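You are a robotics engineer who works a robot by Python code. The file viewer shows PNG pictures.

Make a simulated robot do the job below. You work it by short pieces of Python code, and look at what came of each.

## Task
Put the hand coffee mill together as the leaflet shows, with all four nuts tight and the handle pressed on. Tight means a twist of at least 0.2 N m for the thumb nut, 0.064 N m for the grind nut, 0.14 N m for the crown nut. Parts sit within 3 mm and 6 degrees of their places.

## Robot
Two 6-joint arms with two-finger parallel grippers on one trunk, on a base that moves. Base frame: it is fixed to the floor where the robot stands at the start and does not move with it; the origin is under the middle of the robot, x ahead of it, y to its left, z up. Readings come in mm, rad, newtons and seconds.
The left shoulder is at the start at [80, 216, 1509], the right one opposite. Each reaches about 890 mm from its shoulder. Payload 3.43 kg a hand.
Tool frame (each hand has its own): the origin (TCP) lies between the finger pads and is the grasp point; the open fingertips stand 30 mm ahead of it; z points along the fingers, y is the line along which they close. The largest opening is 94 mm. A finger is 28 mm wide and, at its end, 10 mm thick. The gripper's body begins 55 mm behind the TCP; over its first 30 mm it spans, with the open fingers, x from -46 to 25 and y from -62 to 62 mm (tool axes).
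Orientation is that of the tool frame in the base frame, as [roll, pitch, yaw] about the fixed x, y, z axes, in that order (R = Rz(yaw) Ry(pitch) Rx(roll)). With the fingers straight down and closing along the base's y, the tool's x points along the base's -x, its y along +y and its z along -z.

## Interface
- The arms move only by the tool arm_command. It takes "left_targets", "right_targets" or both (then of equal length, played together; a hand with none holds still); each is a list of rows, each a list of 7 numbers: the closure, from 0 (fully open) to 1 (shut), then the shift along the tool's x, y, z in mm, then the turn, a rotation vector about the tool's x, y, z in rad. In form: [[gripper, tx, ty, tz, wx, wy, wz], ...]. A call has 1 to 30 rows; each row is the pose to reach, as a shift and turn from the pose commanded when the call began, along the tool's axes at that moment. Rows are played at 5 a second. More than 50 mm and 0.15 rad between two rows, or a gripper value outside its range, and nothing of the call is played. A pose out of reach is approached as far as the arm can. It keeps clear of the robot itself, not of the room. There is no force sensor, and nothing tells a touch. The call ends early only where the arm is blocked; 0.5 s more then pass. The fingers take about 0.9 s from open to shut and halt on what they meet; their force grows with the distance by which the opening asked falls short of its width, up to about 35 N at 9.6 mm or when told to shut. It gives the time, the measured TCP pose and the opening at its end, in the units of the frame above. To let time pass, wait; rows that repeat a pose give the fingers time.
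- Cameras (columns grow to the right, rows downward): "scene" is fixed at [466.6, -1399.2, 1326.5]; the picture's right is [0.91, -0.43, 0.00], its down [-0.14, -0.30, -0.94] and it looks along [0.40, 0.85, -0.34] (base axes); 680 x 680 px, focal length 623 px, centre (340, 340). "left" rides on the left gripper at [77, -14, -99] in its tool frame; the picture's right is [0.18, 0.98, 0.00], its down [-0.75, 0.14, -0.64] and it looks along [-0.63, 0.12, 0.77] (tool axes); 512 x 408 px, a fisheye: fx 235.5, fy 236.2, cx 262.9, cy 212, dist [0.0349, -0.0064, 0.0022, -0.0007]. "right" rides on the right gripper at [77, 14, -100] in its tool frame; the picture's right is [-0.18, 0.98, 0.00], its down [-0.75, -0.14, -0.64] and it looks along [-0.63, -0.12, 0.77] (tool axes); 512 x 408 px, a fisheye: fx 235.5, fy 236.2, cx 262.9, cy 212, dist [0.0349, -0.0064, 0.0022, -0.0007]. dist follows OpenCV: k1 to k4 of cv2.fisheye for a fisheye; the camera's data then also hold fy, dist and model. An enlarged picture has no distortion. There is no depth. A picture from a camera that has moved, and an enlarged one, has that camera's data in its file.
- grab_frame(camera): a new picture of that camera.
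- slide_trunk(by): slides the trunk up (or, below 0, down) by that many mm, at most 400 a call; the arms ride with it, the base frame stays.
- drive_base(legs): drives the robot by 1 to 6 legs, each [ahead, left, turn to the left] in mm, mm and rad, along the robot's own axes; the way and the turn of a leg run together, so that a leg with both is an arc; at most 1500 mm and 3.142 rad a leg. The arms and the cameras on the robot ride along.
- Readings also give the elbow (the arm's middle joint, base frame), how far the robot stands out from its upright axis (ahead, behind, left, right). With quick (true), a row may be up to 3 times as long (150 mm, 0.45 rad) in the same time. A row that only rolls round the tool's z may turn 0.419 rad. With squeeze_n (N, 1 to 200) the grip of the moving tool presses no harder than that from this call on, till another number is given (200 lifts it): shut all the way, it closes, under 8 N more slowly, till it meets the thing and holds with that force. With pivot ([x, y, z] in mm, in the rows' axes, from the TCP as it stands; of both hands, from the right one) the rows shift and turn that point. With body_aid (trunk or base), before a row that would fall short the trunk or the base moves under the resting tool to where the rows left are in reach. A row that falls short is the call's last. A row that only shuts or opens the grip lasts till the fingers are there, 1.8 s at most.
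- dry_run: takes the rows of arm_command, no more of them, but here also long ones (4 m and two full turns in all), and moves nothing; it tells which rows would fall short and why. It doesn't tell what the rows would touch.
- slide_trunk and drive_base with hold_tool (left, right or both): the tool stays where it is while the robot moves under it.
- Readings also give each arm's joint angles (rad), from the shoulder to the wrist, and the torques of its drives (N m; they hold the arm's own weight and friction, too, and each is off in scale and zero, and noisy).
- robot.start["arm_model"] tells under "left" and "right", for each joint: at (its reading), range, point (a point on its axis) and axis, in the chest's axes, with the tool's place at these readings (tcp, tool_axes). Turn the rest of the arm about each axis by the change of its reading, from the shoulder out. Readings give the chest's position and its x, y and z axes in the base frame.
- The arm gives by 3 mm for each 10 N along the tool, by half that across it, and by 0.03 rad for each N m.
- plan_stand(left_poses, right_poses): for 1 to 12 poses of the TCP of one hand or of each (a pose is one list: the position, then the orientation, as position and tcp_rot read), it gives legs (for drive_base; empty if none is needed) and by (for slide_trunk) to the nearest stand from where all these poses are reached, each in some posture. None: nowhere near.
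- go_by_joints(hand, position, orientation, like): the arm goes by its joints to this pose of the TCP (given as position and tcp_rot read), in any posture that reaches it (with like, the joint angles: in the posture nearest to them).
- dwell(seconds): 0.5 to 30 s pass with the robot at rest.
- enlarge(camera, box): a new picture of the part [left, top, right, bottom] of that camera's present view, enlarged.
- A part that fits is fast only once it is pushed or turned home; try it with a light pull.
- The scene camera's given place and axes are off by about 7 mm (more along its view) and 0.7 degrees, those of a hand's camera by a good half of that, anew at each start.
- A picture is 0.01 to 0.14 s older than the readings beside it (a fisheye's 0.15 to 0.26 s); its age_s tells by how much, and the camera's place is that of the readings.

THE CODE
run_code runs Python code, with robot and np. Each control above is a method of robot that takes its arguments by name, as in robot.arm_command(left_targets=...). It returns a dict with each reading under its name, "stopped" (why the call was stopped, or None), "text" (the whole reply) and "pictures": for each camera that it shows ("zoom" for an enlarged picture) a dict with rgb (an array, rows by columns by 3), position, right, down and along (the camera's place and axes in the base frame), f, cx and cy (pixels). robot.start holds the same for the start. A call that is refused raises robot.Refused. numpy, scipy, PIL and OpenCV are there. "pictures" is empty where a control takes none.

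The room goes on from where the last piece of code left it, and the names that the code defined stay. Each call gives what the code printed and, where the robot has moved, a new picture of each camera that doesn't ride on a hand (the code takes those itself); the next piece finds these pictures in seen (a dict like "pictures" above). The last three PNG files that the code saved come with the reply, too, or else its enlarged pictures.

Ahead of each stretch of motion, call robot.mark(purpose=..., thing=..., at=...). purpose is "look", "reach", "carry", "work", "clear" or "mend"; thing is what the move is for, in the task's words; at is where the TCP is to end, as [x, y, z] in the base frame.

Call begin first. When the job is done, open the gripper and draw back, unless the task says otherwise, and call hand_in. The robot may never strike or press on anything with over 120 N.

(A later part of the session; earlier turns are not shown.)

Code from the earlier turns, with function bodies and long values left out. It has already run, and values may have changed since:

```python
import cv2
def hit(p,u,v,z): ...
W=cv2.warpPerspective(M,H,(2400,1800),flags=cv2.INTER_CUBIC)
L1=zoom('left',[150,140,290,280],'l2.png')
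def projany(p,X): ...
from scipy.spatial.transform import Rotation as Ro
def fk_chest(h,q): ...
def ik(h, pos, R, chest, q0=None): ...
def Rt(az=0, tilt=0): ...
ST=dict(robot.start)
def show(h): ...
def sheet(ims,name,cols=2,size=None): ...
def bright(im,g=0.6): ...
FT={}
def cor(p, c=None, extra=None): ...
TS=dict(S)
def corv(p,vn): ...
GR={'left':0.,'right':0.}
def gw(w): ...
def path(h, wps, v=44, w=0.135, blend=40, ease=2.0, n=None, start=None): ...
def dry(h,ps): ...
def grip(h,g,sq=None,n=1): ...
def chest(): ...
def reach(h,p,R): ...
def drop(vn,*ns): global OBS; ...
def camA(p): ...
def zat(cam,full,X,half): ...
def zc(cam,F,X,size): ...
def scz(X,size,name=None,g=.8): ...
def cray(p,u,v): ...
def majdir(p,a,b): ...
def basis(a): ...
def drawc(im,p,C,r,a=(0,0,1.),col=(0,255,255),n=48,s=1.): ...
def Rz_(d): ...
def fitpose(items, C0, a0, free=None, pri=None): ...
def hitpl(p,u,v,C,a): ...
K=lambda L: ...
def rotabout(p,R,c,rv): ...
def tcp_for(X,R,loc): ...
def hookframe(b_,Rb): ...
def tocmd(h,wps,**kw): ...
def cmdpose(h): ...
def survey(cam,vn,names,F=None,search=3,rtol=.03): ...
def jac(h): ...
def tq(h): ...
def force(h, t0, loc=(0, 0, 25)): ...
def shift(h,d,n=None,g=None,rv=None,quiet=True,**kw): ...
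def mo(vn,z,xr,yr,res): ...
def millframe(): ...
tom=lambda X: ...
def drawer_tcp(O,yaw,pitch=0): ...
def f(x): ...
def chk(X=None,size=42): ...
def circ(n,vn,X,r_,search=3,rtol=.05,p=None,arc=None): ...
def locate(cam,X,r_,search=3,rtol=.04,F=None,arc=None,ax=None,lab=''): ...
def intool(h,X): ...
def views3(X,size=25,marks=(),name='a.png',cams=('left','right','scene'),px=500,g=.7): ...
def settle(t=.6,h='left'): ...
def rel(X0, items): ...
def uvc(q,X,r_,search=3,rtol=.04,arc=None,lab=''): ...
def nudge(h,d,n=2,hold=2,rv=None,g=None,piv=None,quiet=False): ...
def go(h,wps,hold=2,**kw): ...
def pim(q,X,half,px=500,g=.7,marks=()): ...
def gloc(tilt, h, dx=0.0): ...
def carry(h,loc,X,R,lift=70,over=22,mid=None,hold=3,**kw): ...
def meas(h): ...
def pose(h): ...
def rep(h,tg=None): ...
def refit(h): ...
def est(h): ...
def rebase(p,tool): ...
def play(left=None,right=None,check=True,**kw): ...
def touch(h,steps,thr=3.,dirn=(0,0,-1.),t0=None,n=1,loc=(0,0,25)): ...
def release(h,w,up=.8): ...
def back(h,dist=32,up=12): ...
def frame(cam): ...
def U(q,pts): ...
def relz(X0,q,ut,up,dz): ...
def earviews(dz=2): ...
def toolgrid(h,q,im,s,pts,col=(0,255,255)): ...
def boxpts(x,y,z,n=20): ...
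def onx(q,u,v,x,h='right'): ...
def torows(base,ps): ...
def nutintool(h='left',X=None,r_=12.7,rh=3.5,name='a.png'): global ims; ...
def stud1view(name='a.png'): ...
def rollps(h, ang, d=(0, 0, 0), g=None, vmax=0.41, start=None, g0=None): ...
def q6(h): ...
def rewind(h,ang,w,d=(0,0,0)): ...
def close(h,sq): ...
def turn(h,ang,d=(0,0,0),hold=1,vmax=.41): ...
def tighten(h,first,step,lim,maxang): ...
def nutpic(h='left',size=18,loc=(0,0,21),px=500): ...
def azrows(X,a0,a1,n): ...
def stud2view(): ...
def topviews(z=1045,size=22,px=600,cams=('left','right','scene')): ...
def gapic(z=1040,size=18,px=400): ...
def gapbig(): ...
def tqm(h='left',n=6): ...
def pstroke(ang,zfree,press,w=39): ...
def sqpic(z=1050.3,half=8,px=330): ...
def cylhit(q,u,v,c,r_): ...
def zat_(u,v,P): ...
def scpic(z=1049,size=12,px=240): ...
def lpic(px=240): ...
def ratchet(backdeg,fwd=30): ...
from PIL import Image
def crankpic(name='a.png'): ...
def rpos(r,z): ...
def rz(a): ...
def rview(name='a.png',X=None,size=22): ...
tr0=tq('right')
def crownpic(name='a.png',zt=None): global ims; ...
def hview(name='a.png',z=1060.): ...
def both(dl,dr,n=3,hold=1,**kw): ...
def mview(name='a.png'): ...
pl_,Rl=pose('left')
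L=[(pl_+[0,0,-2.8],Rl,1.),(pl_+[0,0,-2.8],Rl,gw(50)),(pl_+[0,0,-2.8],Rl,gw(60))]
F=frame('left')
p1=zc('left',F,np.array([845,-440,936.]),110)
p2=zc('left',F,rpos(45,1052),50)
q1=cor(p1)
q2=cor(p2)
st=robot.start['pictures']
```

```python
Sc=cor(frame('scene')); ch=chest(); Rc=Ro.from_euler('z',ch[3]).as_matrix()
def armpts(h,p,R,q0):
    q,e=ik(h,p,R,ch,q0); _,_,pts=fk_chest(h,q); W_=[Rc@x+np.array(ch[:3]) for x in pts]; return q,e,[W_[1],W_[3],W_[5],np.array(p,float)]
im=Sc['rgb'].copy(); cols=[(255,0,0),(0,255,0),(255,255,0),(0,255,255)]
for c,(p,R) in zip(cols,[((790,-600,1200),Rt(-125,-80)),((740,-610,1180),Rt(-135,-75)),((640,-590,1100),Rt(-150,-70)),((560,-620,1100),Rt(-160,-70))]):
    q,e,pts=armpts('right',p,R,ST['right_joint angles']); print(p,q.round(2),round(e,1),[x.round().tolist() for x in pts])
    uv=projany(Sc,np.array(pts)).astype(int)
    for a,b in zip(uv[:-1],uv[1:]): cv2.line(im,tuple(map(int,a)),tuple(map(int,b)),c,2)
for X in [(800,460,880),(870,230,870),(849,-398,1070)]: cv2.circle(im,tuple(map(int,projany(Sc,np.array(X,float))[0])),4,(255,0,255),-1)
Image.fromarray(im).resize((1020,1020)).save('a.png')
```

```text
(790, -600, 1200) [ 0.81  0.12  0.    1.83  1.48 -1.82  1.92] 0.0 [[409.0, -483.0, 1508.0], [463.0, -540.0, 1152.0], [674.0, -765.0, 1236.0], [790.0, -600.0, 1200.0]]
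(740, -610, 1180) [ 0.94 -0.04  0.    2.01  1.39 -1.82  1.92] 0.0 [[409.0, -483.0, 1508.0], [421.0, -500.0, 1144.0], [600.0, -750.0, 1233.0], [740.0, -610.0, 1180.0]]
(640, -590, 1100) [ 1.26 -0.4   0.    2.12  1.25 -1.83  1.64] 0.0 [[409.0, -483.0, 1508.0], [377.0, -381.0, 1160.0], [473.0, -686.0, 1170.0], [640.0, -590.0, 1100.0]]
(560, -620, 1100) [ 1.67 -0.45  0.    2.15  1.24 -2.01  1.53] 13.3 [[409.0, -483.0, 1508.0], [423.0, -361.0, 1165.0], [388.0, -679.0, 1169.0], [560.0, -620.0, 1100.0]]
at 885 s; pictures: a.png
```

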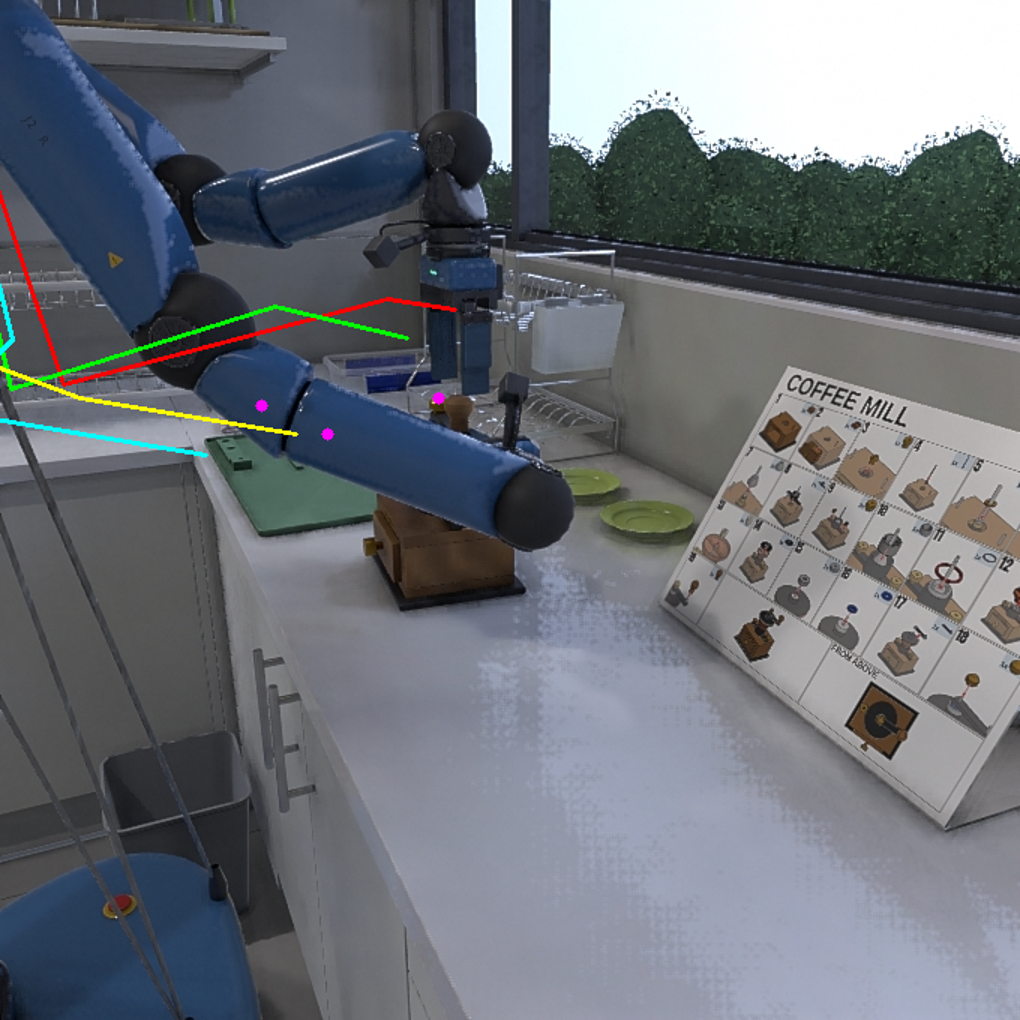

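```python
robot.mark(purpose='clear',thing='crank',at=[670,-590,1110])
pr_,Rr=pose('right')
Rp=[(pr_,Rr,gw(30)),(pr_,Rr,gw(46))]
GR['right']=gw(46)
Rp+=path('right',[(pr_-Rr[:,2]*36,Rr,gw(60)),((790,-570,1060),Rt(-112,-82),gw(80)),((670,-590,1110),Rt(-140,-70),0.)],blend=20)
GR['right']=1.
RCL=Rt(50,25)
Lp=path('left',[((885,-330,1122),Rt(6,3),gw(70)),((845,-100,1070),Rt(20,10),gw(64)),((790,250,1030),Rt(42,20),gw(60)),((762,420,1005),RCL,gw(60))],blend=60)
print(len(Rp),len(Lp),reach('left',np.array([762,420,1005.]),RCL))
n=max(len(Rp),len(Lp))+2
Rp+=[Rp[-1]]*(n-len(Rp)); Lp+=[Lp[-1]]*(n-len(Lp))
print(n)
for h,v in (('left',Lp),('right',Rp)): print(robot.dry_run(**{h+'_targets':torows(pose(h),v[::-1][::-(-len(v)//30)][::-1])})['text'][:300])
```

```text
11 24 (array([ 0.95,  0.42,  0.  ,  1.26,  0.03, -1.25, -0.07]), 0.0)
26
every row is in reach
right hand would fall short: row 10, 11, 12, 13, 14, 15, 16, 17, 18, 19, 20, 21, 22, 23, 24, 25, 26 (row 10: the arm would meet the robot's body; short by 10.0 mm and 0.035 rad; the last pose is in reach with the trunk moved by -100.0 mm; with body_aid the robot looks for a place from which the rows
at 885 s; pictures: scene
```

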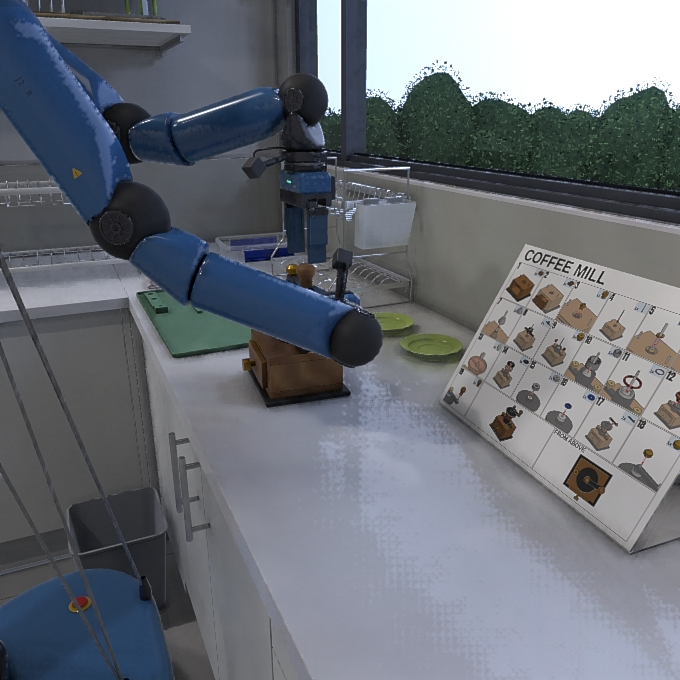

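```python
GR['right']=gw(44)
Rp=path('right',[(pr_-Rr[:,2]*36,Rr,gw(56)),((795,-575,1060),Rt(-112,-82),gw(80)),((725,-620,1125),Rt(-138,-72),0.)],blend=20)
GR['right']=1.
Lp=path('left',[((885,-330,1122),Rt(6,3),gw(70)),((845,-100,1070),Rt(20,10),gw(64)),((790,250,1030),Rt(42,20),gw(60)),((762,420,1005),RCL,gw(60))],blend=60)
n=max(len(Rp),len(Lp))+2
Rp+=[Rp[-1]]*(n-len(Rp)); Lp+=[Lp[-1]]*(n-len(Lp))
r=robot.dry_run(left_targets=torows(pose('left'),Lp),right_targets=torows(pose('right'),Rp))['text']; print(r[:300])
if 'every row' in r and 'short' not in r:
    robot.mark(purpose='clear',thing='crank',at=[725,-620,1125])
    release('right',44,up=0); print(ST['right_width'])
    robot.mark(purpose='reach',thing='cloth',at=[792,462,922])
    play(left=Lp,right=Rp)
    F=frame('left'); Fr=frame('right')
    pl=zc('left',F,np.array([800,460,880.]),150); pr=zc('right',Fr,np.array([848,-410,990.]),140); pr2=zc('right',Fr,np.array([820,380,900.]),200)
    CL=cor(pl)
    sheet([bright(pl['rgb'],.8),bright(pr['rgb'],.8),bright(pr2['rgb'],.8)],'a.png',3,size=640)
    Image.fromarray(F['rgb']).resize((1024,816)).save('b.png')
```

```text
every row is in reach
43.9
t=891.4 left cmd [ 762.  420. 1005.] w 60.3 meas-cmd [ 0.8  1.1 -2.3] rot [-0.27  3.3  -0.98] q [ 0.94  0.42  1.25  0.03 -1.24 -0.07] tq [-0.03 14.49  8.46 -0.1   0.45  0.03]
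t=891.4 right cmd [ 725. -620. 1125.] w 93.0 meas-cmd [-0.8 -2.3 -0.6] rot [ 0.99 -5.    2.78] q [ 1.01 -0.1   1.92  1.31 -1.81  1.76] tq [-0.03  6.61  7.11  1.06  0.25 -0.05]
at 892 s; pictures: scene, a.png, b.png
```

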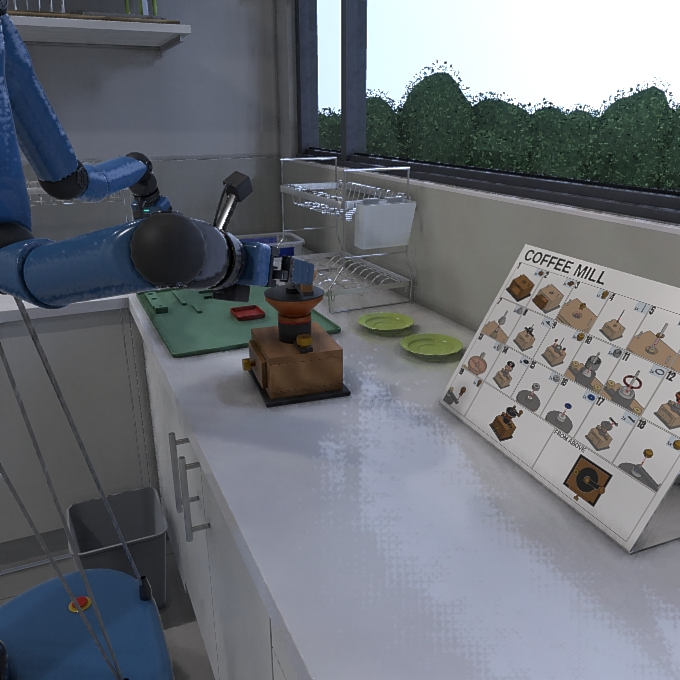

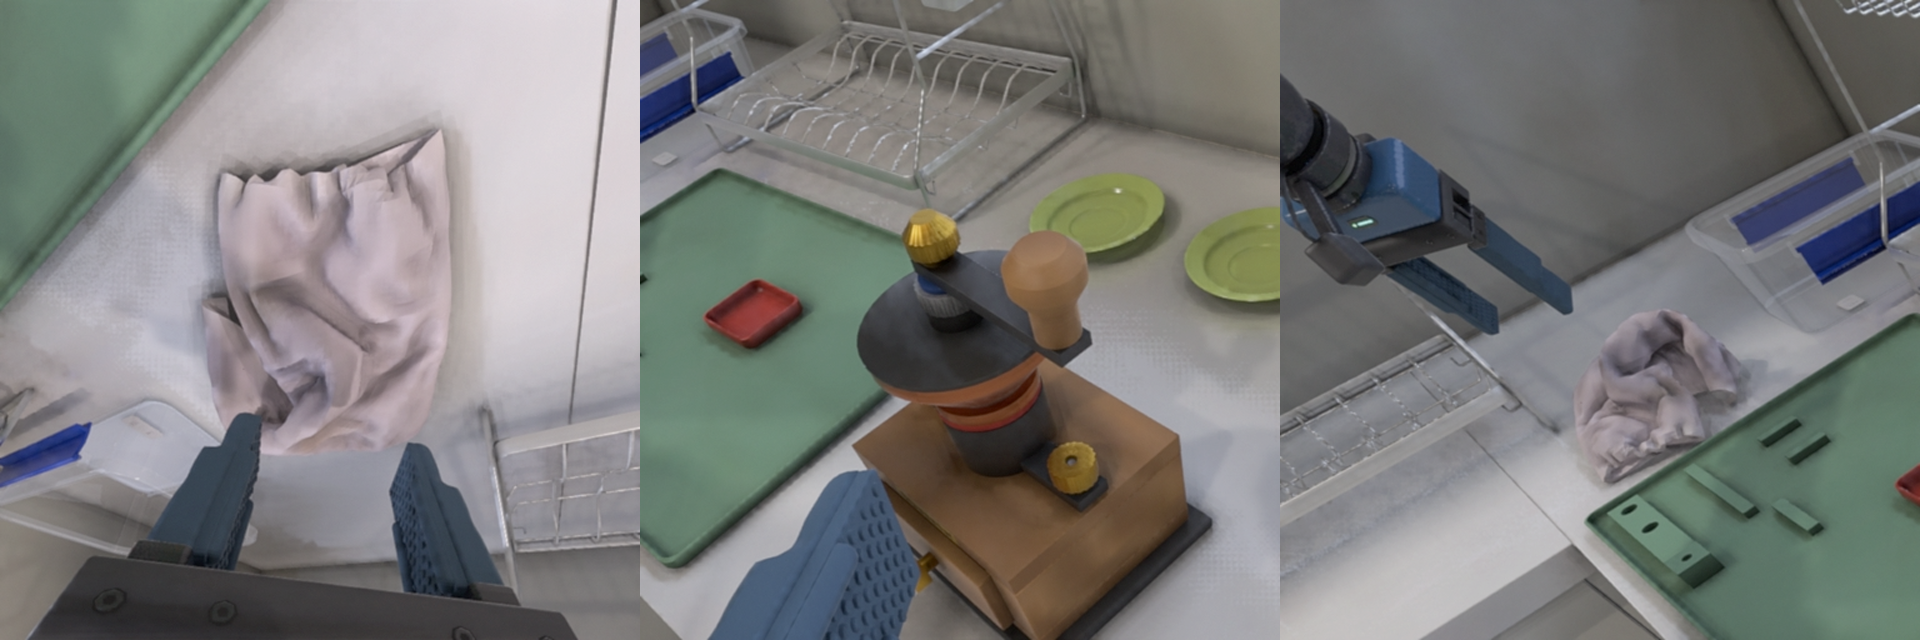

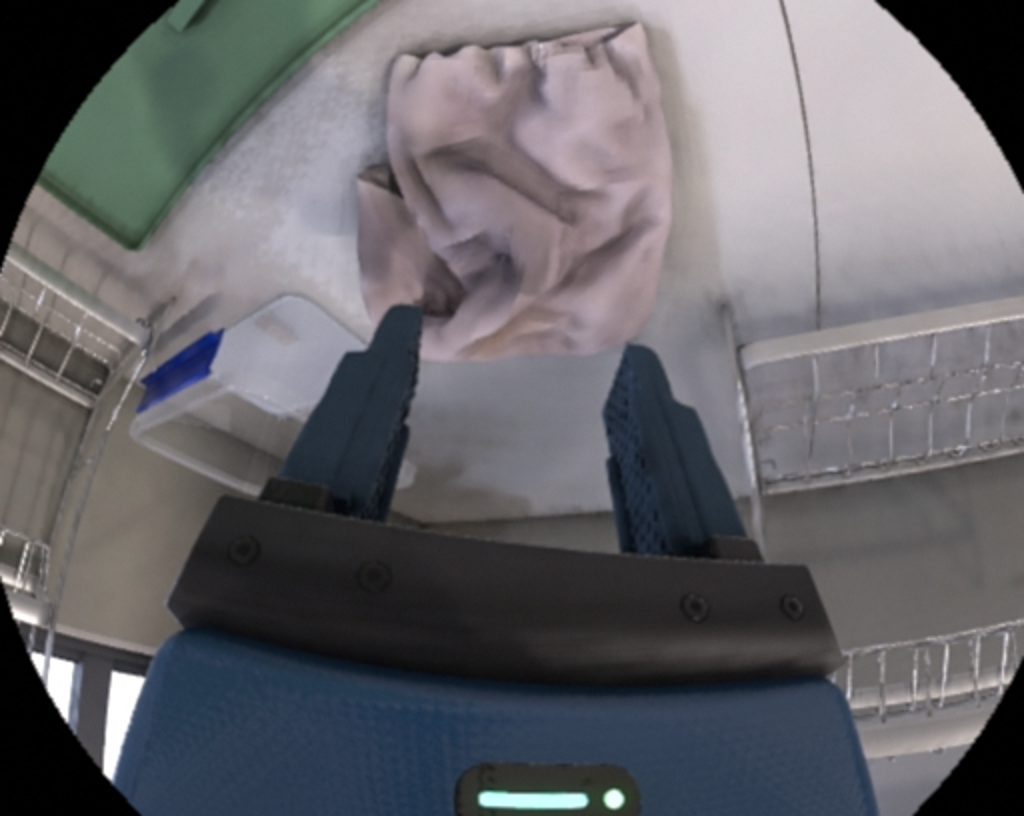

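```python
def grid(im,X,half,step=50):
    px=im.shape[0]; s=px/(2*half)
    for x in np.arange(np.ceil((X[0]-half)/step)*step,X[0]+half,step):
        v=int(px/2-(x-X[0])*s); cv2.line(im,(0,v),(8,v),(255,255,0),1); cv2.putText(im,str(int(x)),(10,v+4),0,.4,(255,255,0),1)
    for y in np.arange(np.ceil((X[1]-half)/step)*step,X[1]+half,step):
        u=int(px/2-(y-X[1])*s); cv2.line(im,(u,0),(u,8),(255,255,0),1); cv2.putText(im,str(int(y)),(u-12,22),0,.4,(255,255,0),1)
    return im
X1=np.array([800,450,880.]); X0=np.array([868,230,890.])
a=grid(pim(CL,X1,160,640,g=.8),X1,160)
def cc(p,cam):
    p=dict(p); p.setdefault('cam',cam); return cor(p)
b=grid(pim(cc(L1,'left'),X0,160,640,g=.8),X0,160)
c=grid(pim(cc(FT[('left',1)],'left'),X0,160,640,g=.8),X0,160)
sheet([a,b,c],'a.png',3)
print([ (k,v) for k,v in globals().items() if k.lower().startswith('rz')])
```

```text
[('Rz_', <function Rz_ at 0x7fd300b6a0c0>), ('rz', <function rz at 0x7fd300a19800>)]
at 892 s; pictures: a.png
```

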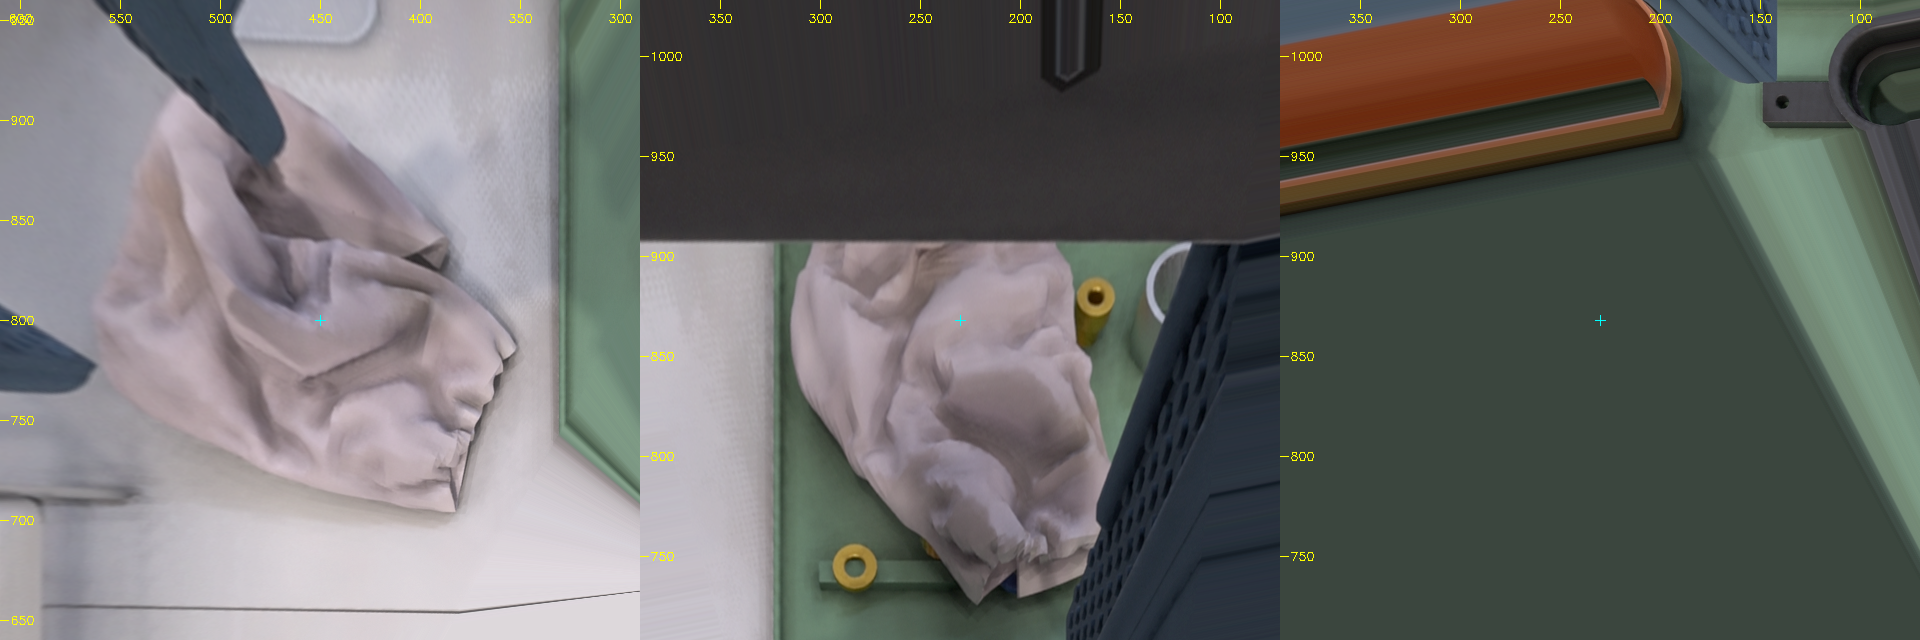

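```python
RG=Rt(50,30); tip=np.array([803,458,872.]); tgc=tcp_for(tip,RG,[0,0,30]); print(tgc,reach('left',tgc,RG),'lowest corner',tgc+RG@[14,0,30])
robot.mark(purpose='reach',thing='cloth',at=[float(x) for x in tgc])
t0=tq('left')
go('left',[(tgc-RG[:,2]*45,RG,gw(64)),(tgc,RG,gw(64))],hold=1,v=30,blend=20)
close('left',20); settle(.5)
F=frame('left'); Fr=frame('right')
pl=zc('left',F,tip,110); pr2=zc('right',Fr,np.array([810,440,900.]),130)
sheet([bright(pl['rgb'],.8),bright(pr2['rgb'],.8)],'a.png',2,size=700)
```

```text
[793.36 446.51 897.98] (array([ 0.93,  0.68,  0.  ,  0.43,  0.05, -0.59, -0.09]), 0.0) lowest corner [795.21 448.71 865.  ]
t=893.7 left cmd [793.36 446.51 897.98] w 63.3 meas-cmd [ 0.24 -0.51  0.32] rot [ 0.95 -2.6  -0.87] q [ 0.93  0.69  0.4   0.05 -0.57 -0.09] tq [ 0.49 17.23  7.31 -0.06  0.48  0.01]
t=898.4 left cmd [793.36 446.51 897.98] w 6.1 meas-cmd [-0.36  0.89 -0.98] rot [-0.79 -0.01 -1.37] q [ 0.93  0.71  0.36  0.06 -0.55 -0.1 ] tq [ 0.61 17.41  7.05 -0.03  0.56  0.01]
at 898 s; pictures: scene, a.png
```

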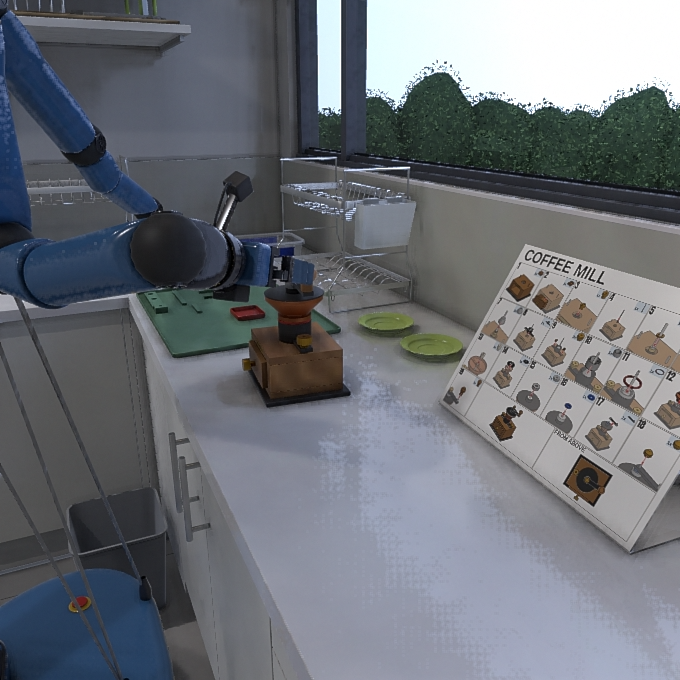

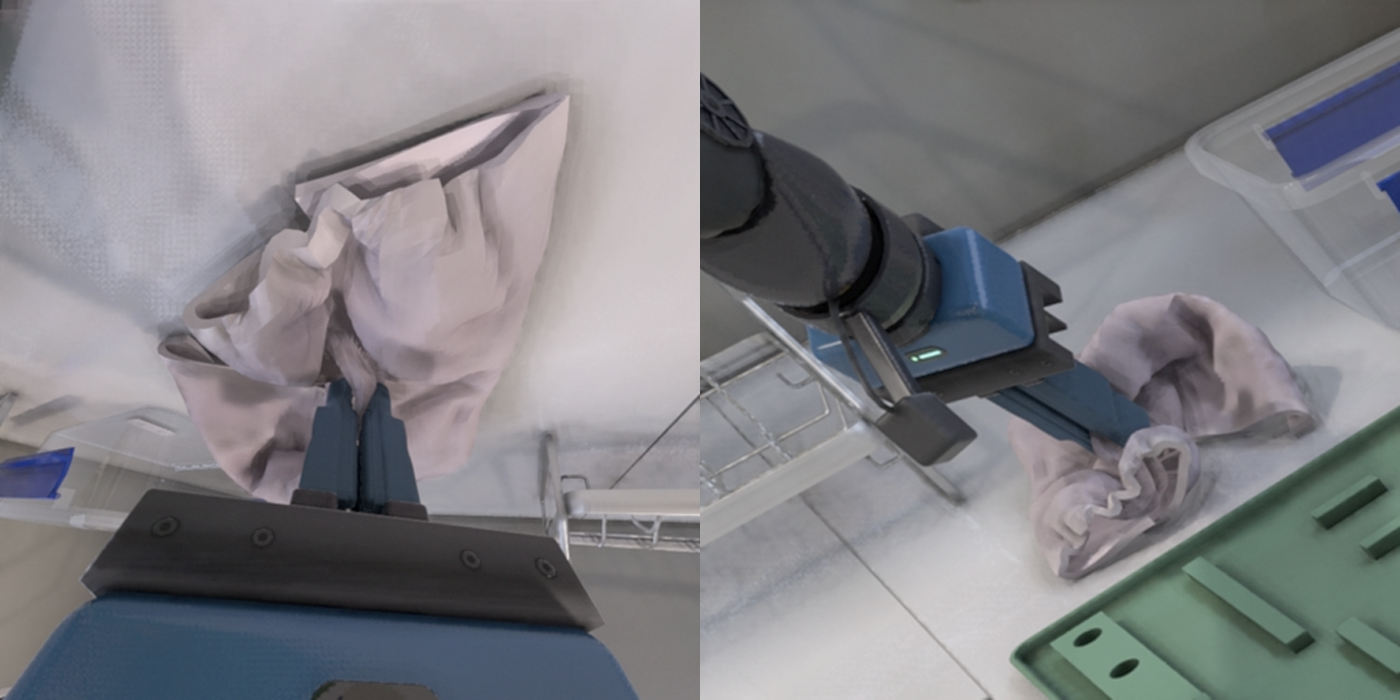

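```python
robot.mark(purpose='carry',thing='cloth',at=[845,222,905])
p,R=pose('left')
go('left',[(p+[-2,-6,70],None),((796,420,1040),Rt(44,28))],hold=2,v=34)
F=frame('left'); Fr=frame('right')
pr2=zc('right',Fr,np.array([810,420,950.]),170)
sheet([bright(F['rgb'],.8),bright(pr2['rgb'],.8)],'a.png',2,size=700)
print(force('left',t0))
```

```text
t=900.5 left cmd [ 796.  420. 1040.] w 6.1 meas-cmd [0.1 1.1 0.1] rot [-0.03 -3.25  3.43] q [ 0.92  0.46  1.29  0.07 -1.26 -0.14] tq [ 0.07 16.26  8.74  0.04  0.53  0.01]
[ 0.14  0.53 -2.09]
at 902 s; pictures: scene, a.png
```

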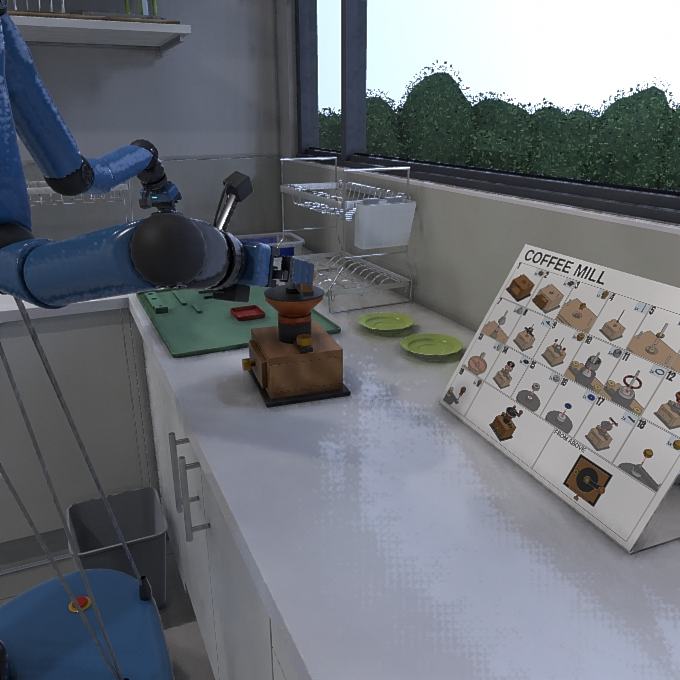

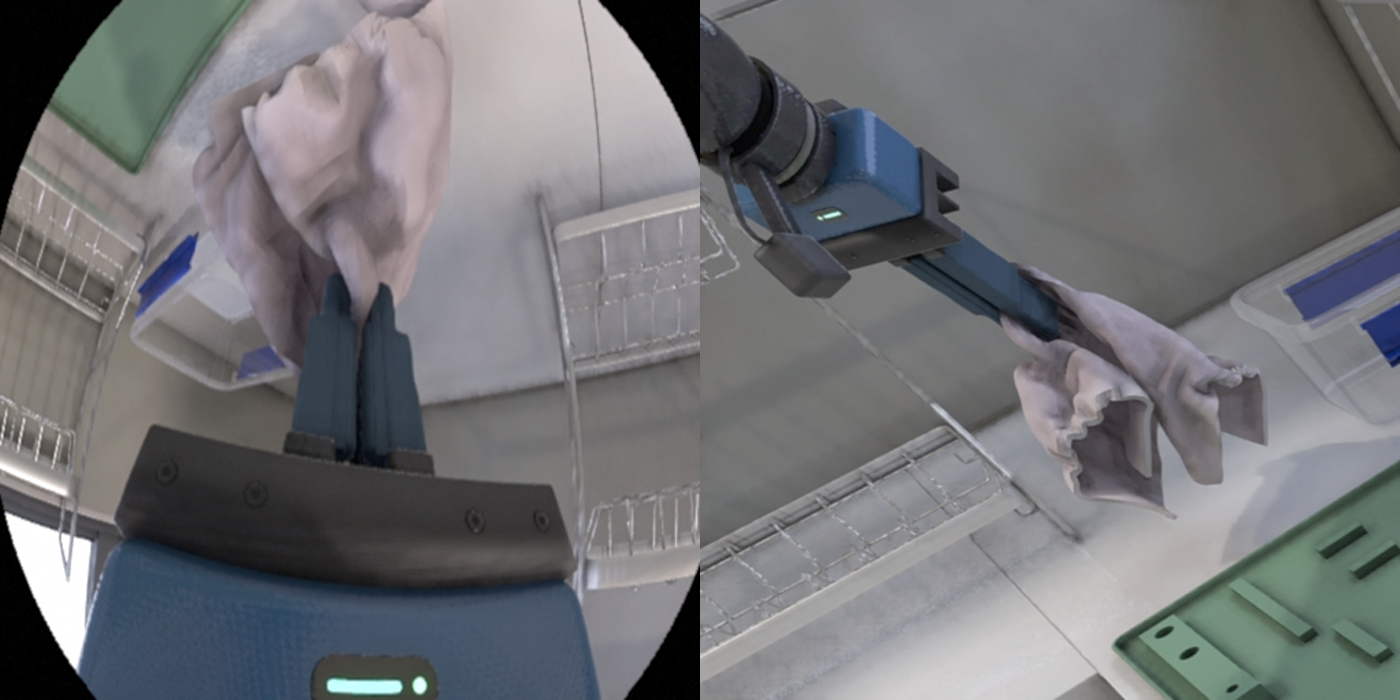

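```python
RD=Rt(15,28); tgd=tcp_for([842,226,885.],RD,[0,0,30]); print(tgd)
go('left',[((870,300,1050),Rt(26,28)),((905,243,1040),RD),((888,238,985),RD),(tgd,RD)],hold=2,v=36,blend=30)
F=frame('left'); Fr=frame('right')
pr2=zc('right',Fr,np.array([860,230,900.]),170); psn=scz(np.array([860,230,880.]),170)
sheet([bright(F['rgb'],.8),bright(pr2['rgb'],.8),bright(psn['rgb'],.8)],'a.png',3,size=640)
print(force('left',t0))
```

```text
[828.4  222.35 911.49]
t=906.5 left cmd [828.4  222.35 911.49] w 6.0 meas-cmd [ 0.3  -0.15 -1.69] rot [ 1.7  -0.9   5.54] q [ 0.66  0.16  1.32  0.21 -1.03 -0.46] tq [ 0.36 11.04  8.07  0.03  0.31  0.  ]
[0.11 0.52 2.28]
at 907 s; pictures: scene, a.png
```

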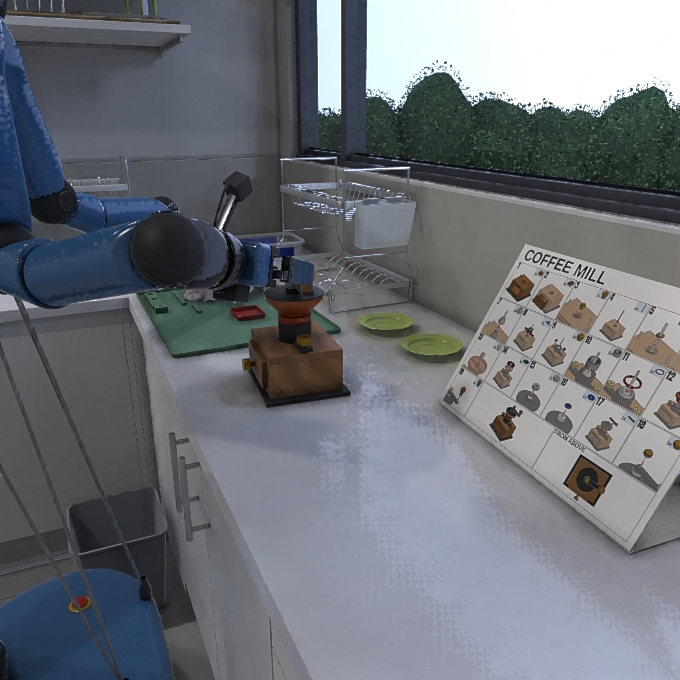

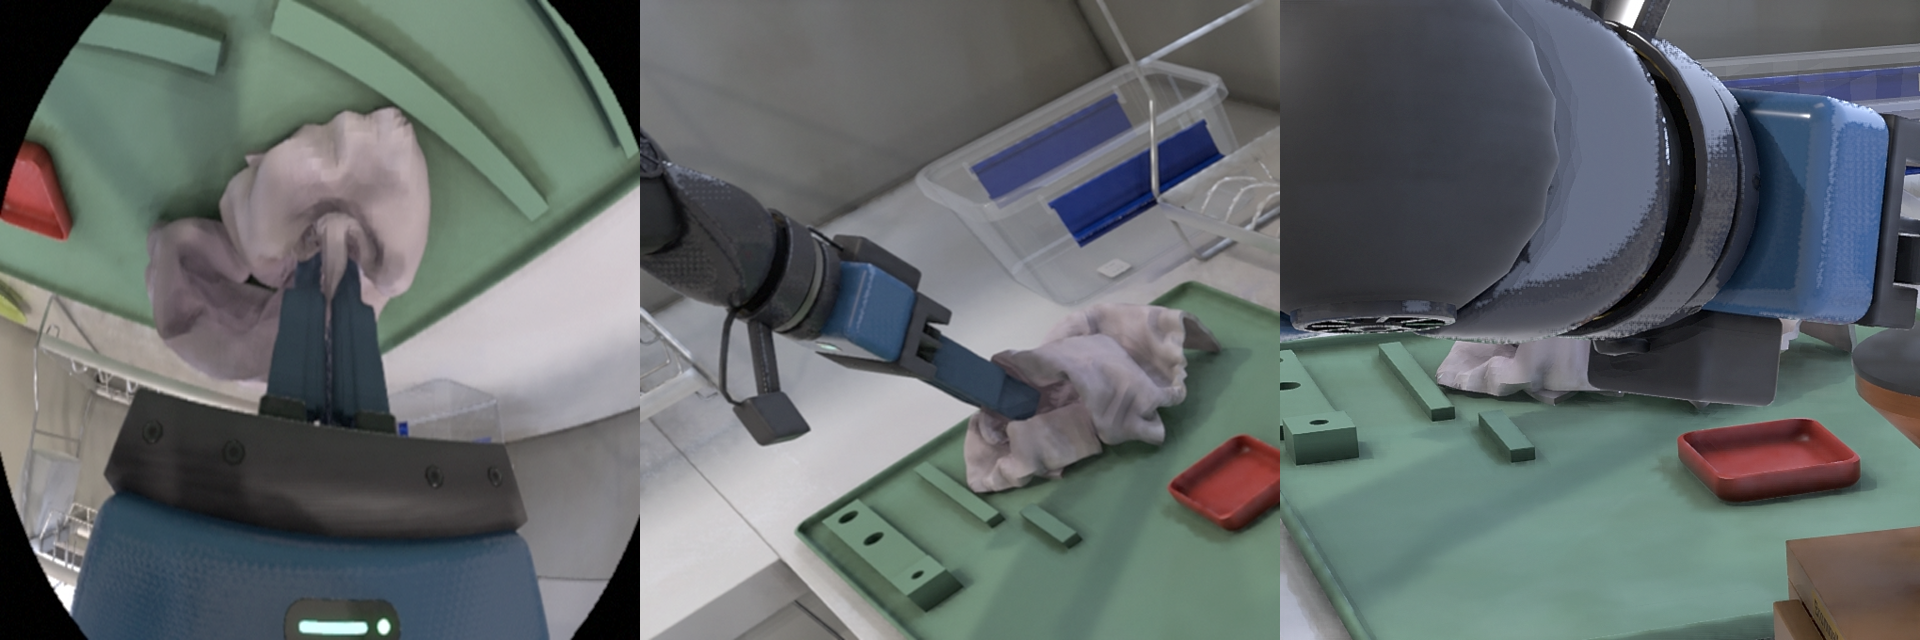

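```python
q=cor(pr2); s=640/pr2['rgb'].shape[0]
for u,v,z in [(328,489,856),(400,483,856),(461,450,856),(523,441,856),(545,390,860),(580,351,856),(540,310,885),(460,307,900),(327,425,880)]: print((u,v),hit(q,u/s,v/s,z).round())
ql=cor(F); 
X0=np.array([868,230,875.]); a=grid(pim(ql,X0,160,640,g=.8),X0,160); b=grid(pim(q,X0,160,640,g=.8),X0,160)
T=cc(TS,'scene'); c=grid(pim(T,np.array([868,230,895.]),160,640,g=.8),X0,160)
sheet([a,b,c],'a.png',3)
```

```text
(328, 489) [774. 239. 856.]
(400, 483) [809. 183. 856.]
(461, 450) [858. 173. 856.]
(523, 441) [889. 131. 856.]
(545, 390) [936. 167. 860.]
(580, 351) [988. 197. 856.]
(540, 310) [986. 221. 885.]
(460, 307) [945. 262. 900.]
(327, 425) [809. 267. 880.]
at 907 s; pictures: a.png
```

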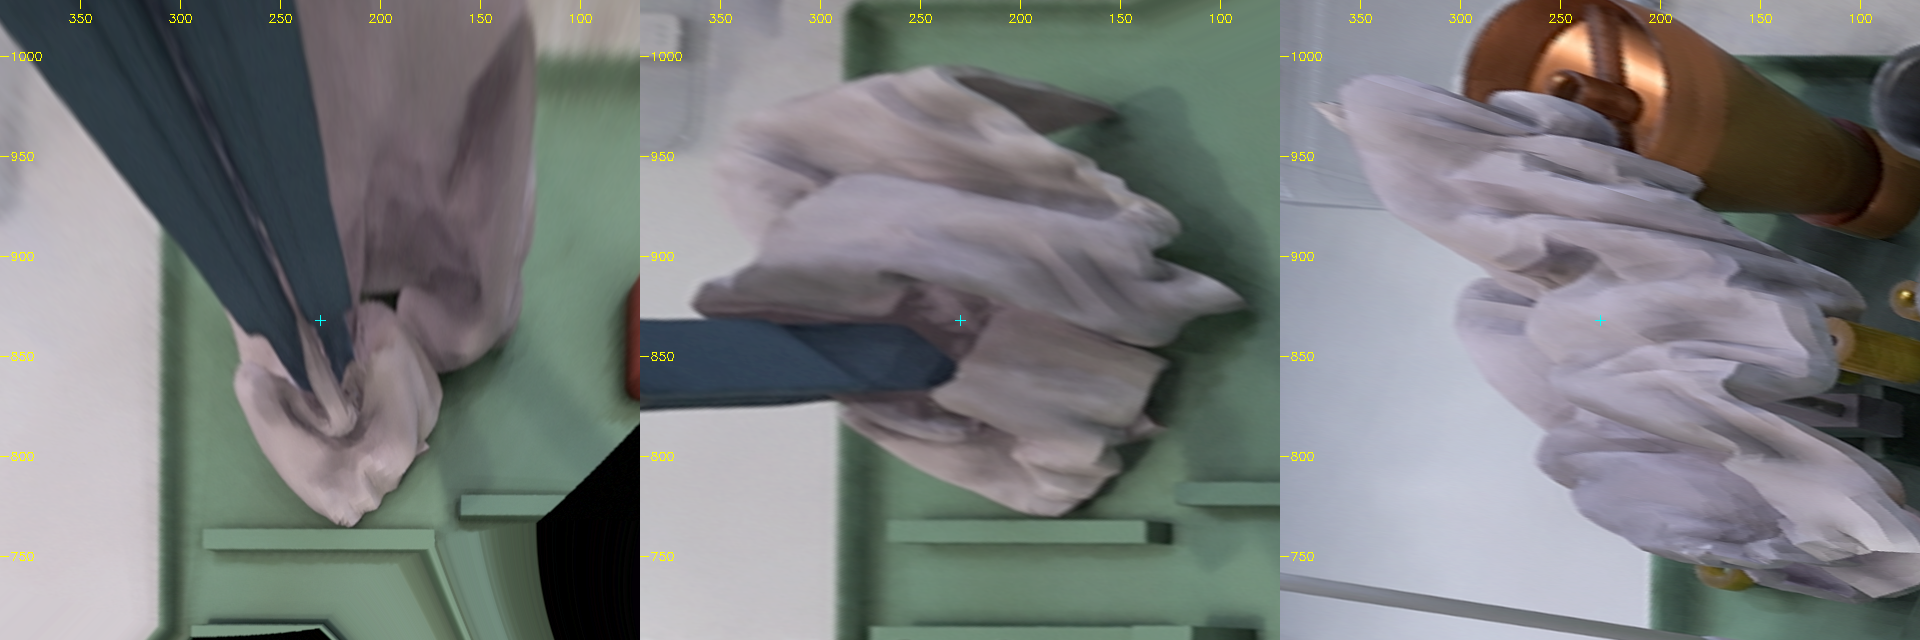

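```python
RD2=Rt(30,28); tg2=tcp_for([824,236,885.],RD2,[0,0,30])
robot.mark(purpose='carry',thing='cloth',at=[float(x) for x in tg2])
p,R=pose('left')
go('left',[((p+tg2)/2+[0,3,22],Rt(24,28)),(tg2,RD2)],hold=1,v=20,blend=15)
robot.mark(purpose='clear',thing='cloth',at=[745,205,1040])
release('left',60,up=2)
go('left',[(tg2-RD2[:,2]*70,RD2,gw(80)),((745,205,1040),Rt(22,22),0.)],hold=2,blend=25)
F=frame('left'); Fr=frame('right')
pr2=zc('right',Fr,np.array([860,230,900.]),170); pl=zc('left',F,np.array([860,230,880.]),170)
X0=np.array([868,230,878.])
sheet([bright(F['rgb'],.8),bright(pr2['rgb'],.8),grid(pim(cor(pl),X0,160,640,g=.8),X0,160)],'a.png',3,size=640)
print(force('left',t0))
```

```text
t=908.5 left cmd [811.8  228.96 911.49] w 6.0 meas-cmd [ 1.9  -1.86  0.11] rot [ 1.11 -0.87 -2.73] q [ 0.63  0.12  1.37  0.06 -1.01 -0.13] tq [ 0.67 10.07  8.24  0.07  0.51 -0.05]
t=911.9 left cmd [ 745.  205. 1040.] w 92.7 meas-cmd [1.7 0.8 1.6] rot [ 1.27 -1.67  0.84] q [ 0.72  0.01  1.95  0.12 -1.59 -0.31] tq [0.11 8.57 7.71 0.01 0.35 0.01]
[-0.93  0.28  5.88]
at 913 s; pictures: scene, a.png
```

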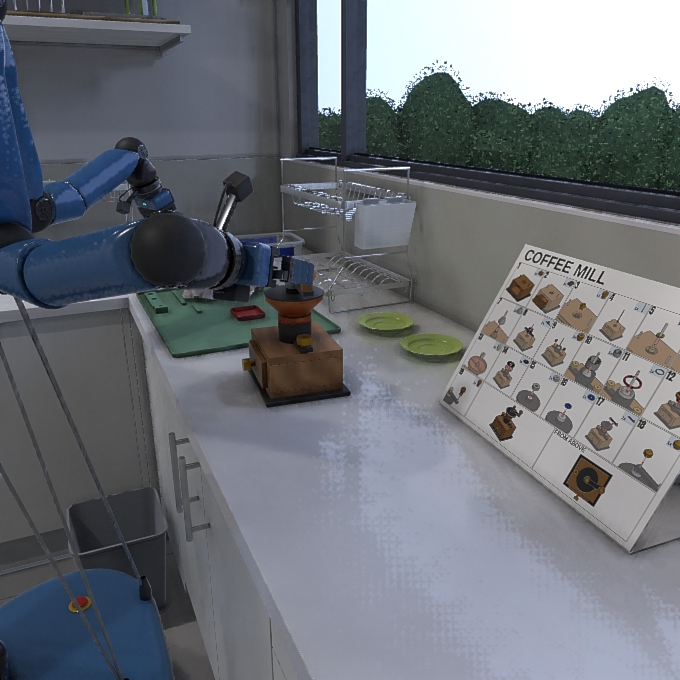

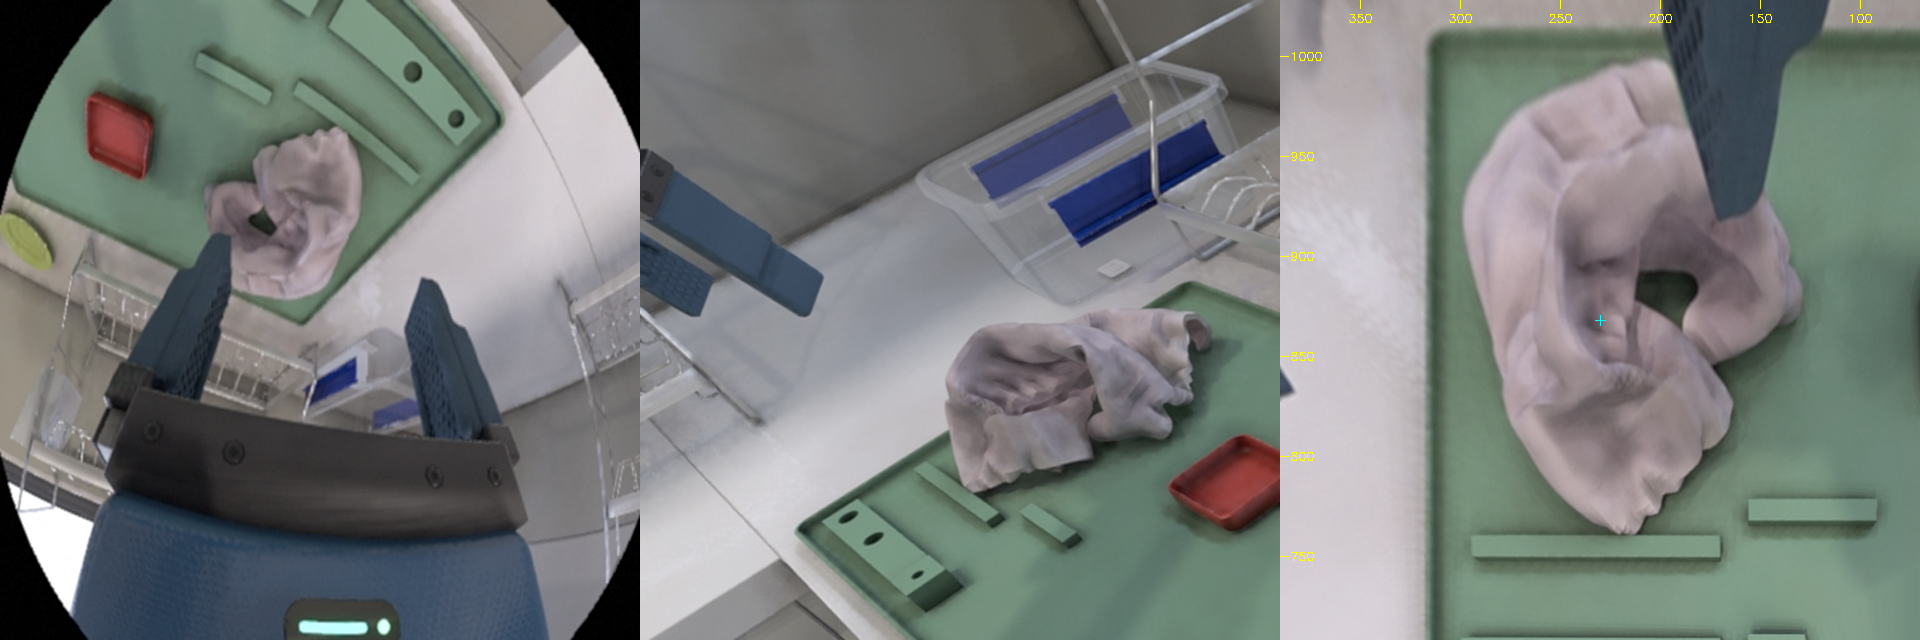

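```python
Fr=frame('right')
p1=zc('right',Fr,np.array([848,-410,975.]),120); p2=zc('right',Fr,rpos(40,1058),52); p3=scz(np.array([848,-398,950.]),110)
sheet([bright(p1['rgb'],.7),bright(p2['rgb'],.7),bright(p3['rgb'],.7)],'a.png',3,size=650)
q1=cor(p1); q2=cor(p2)
sheet([pim(q1,np.array([845,-420,936.]),120,800,g=.7),pim(q2,rpos(45,1052),60,800,g=.7)],'b.png',2)
Image.fromarray(np.hstack([W[1200:1600,750:1150],W[400:800,1200:2400]])).save('c.png')
```

```text
at 913 s; pictures: a.png, b.png, c.png
```

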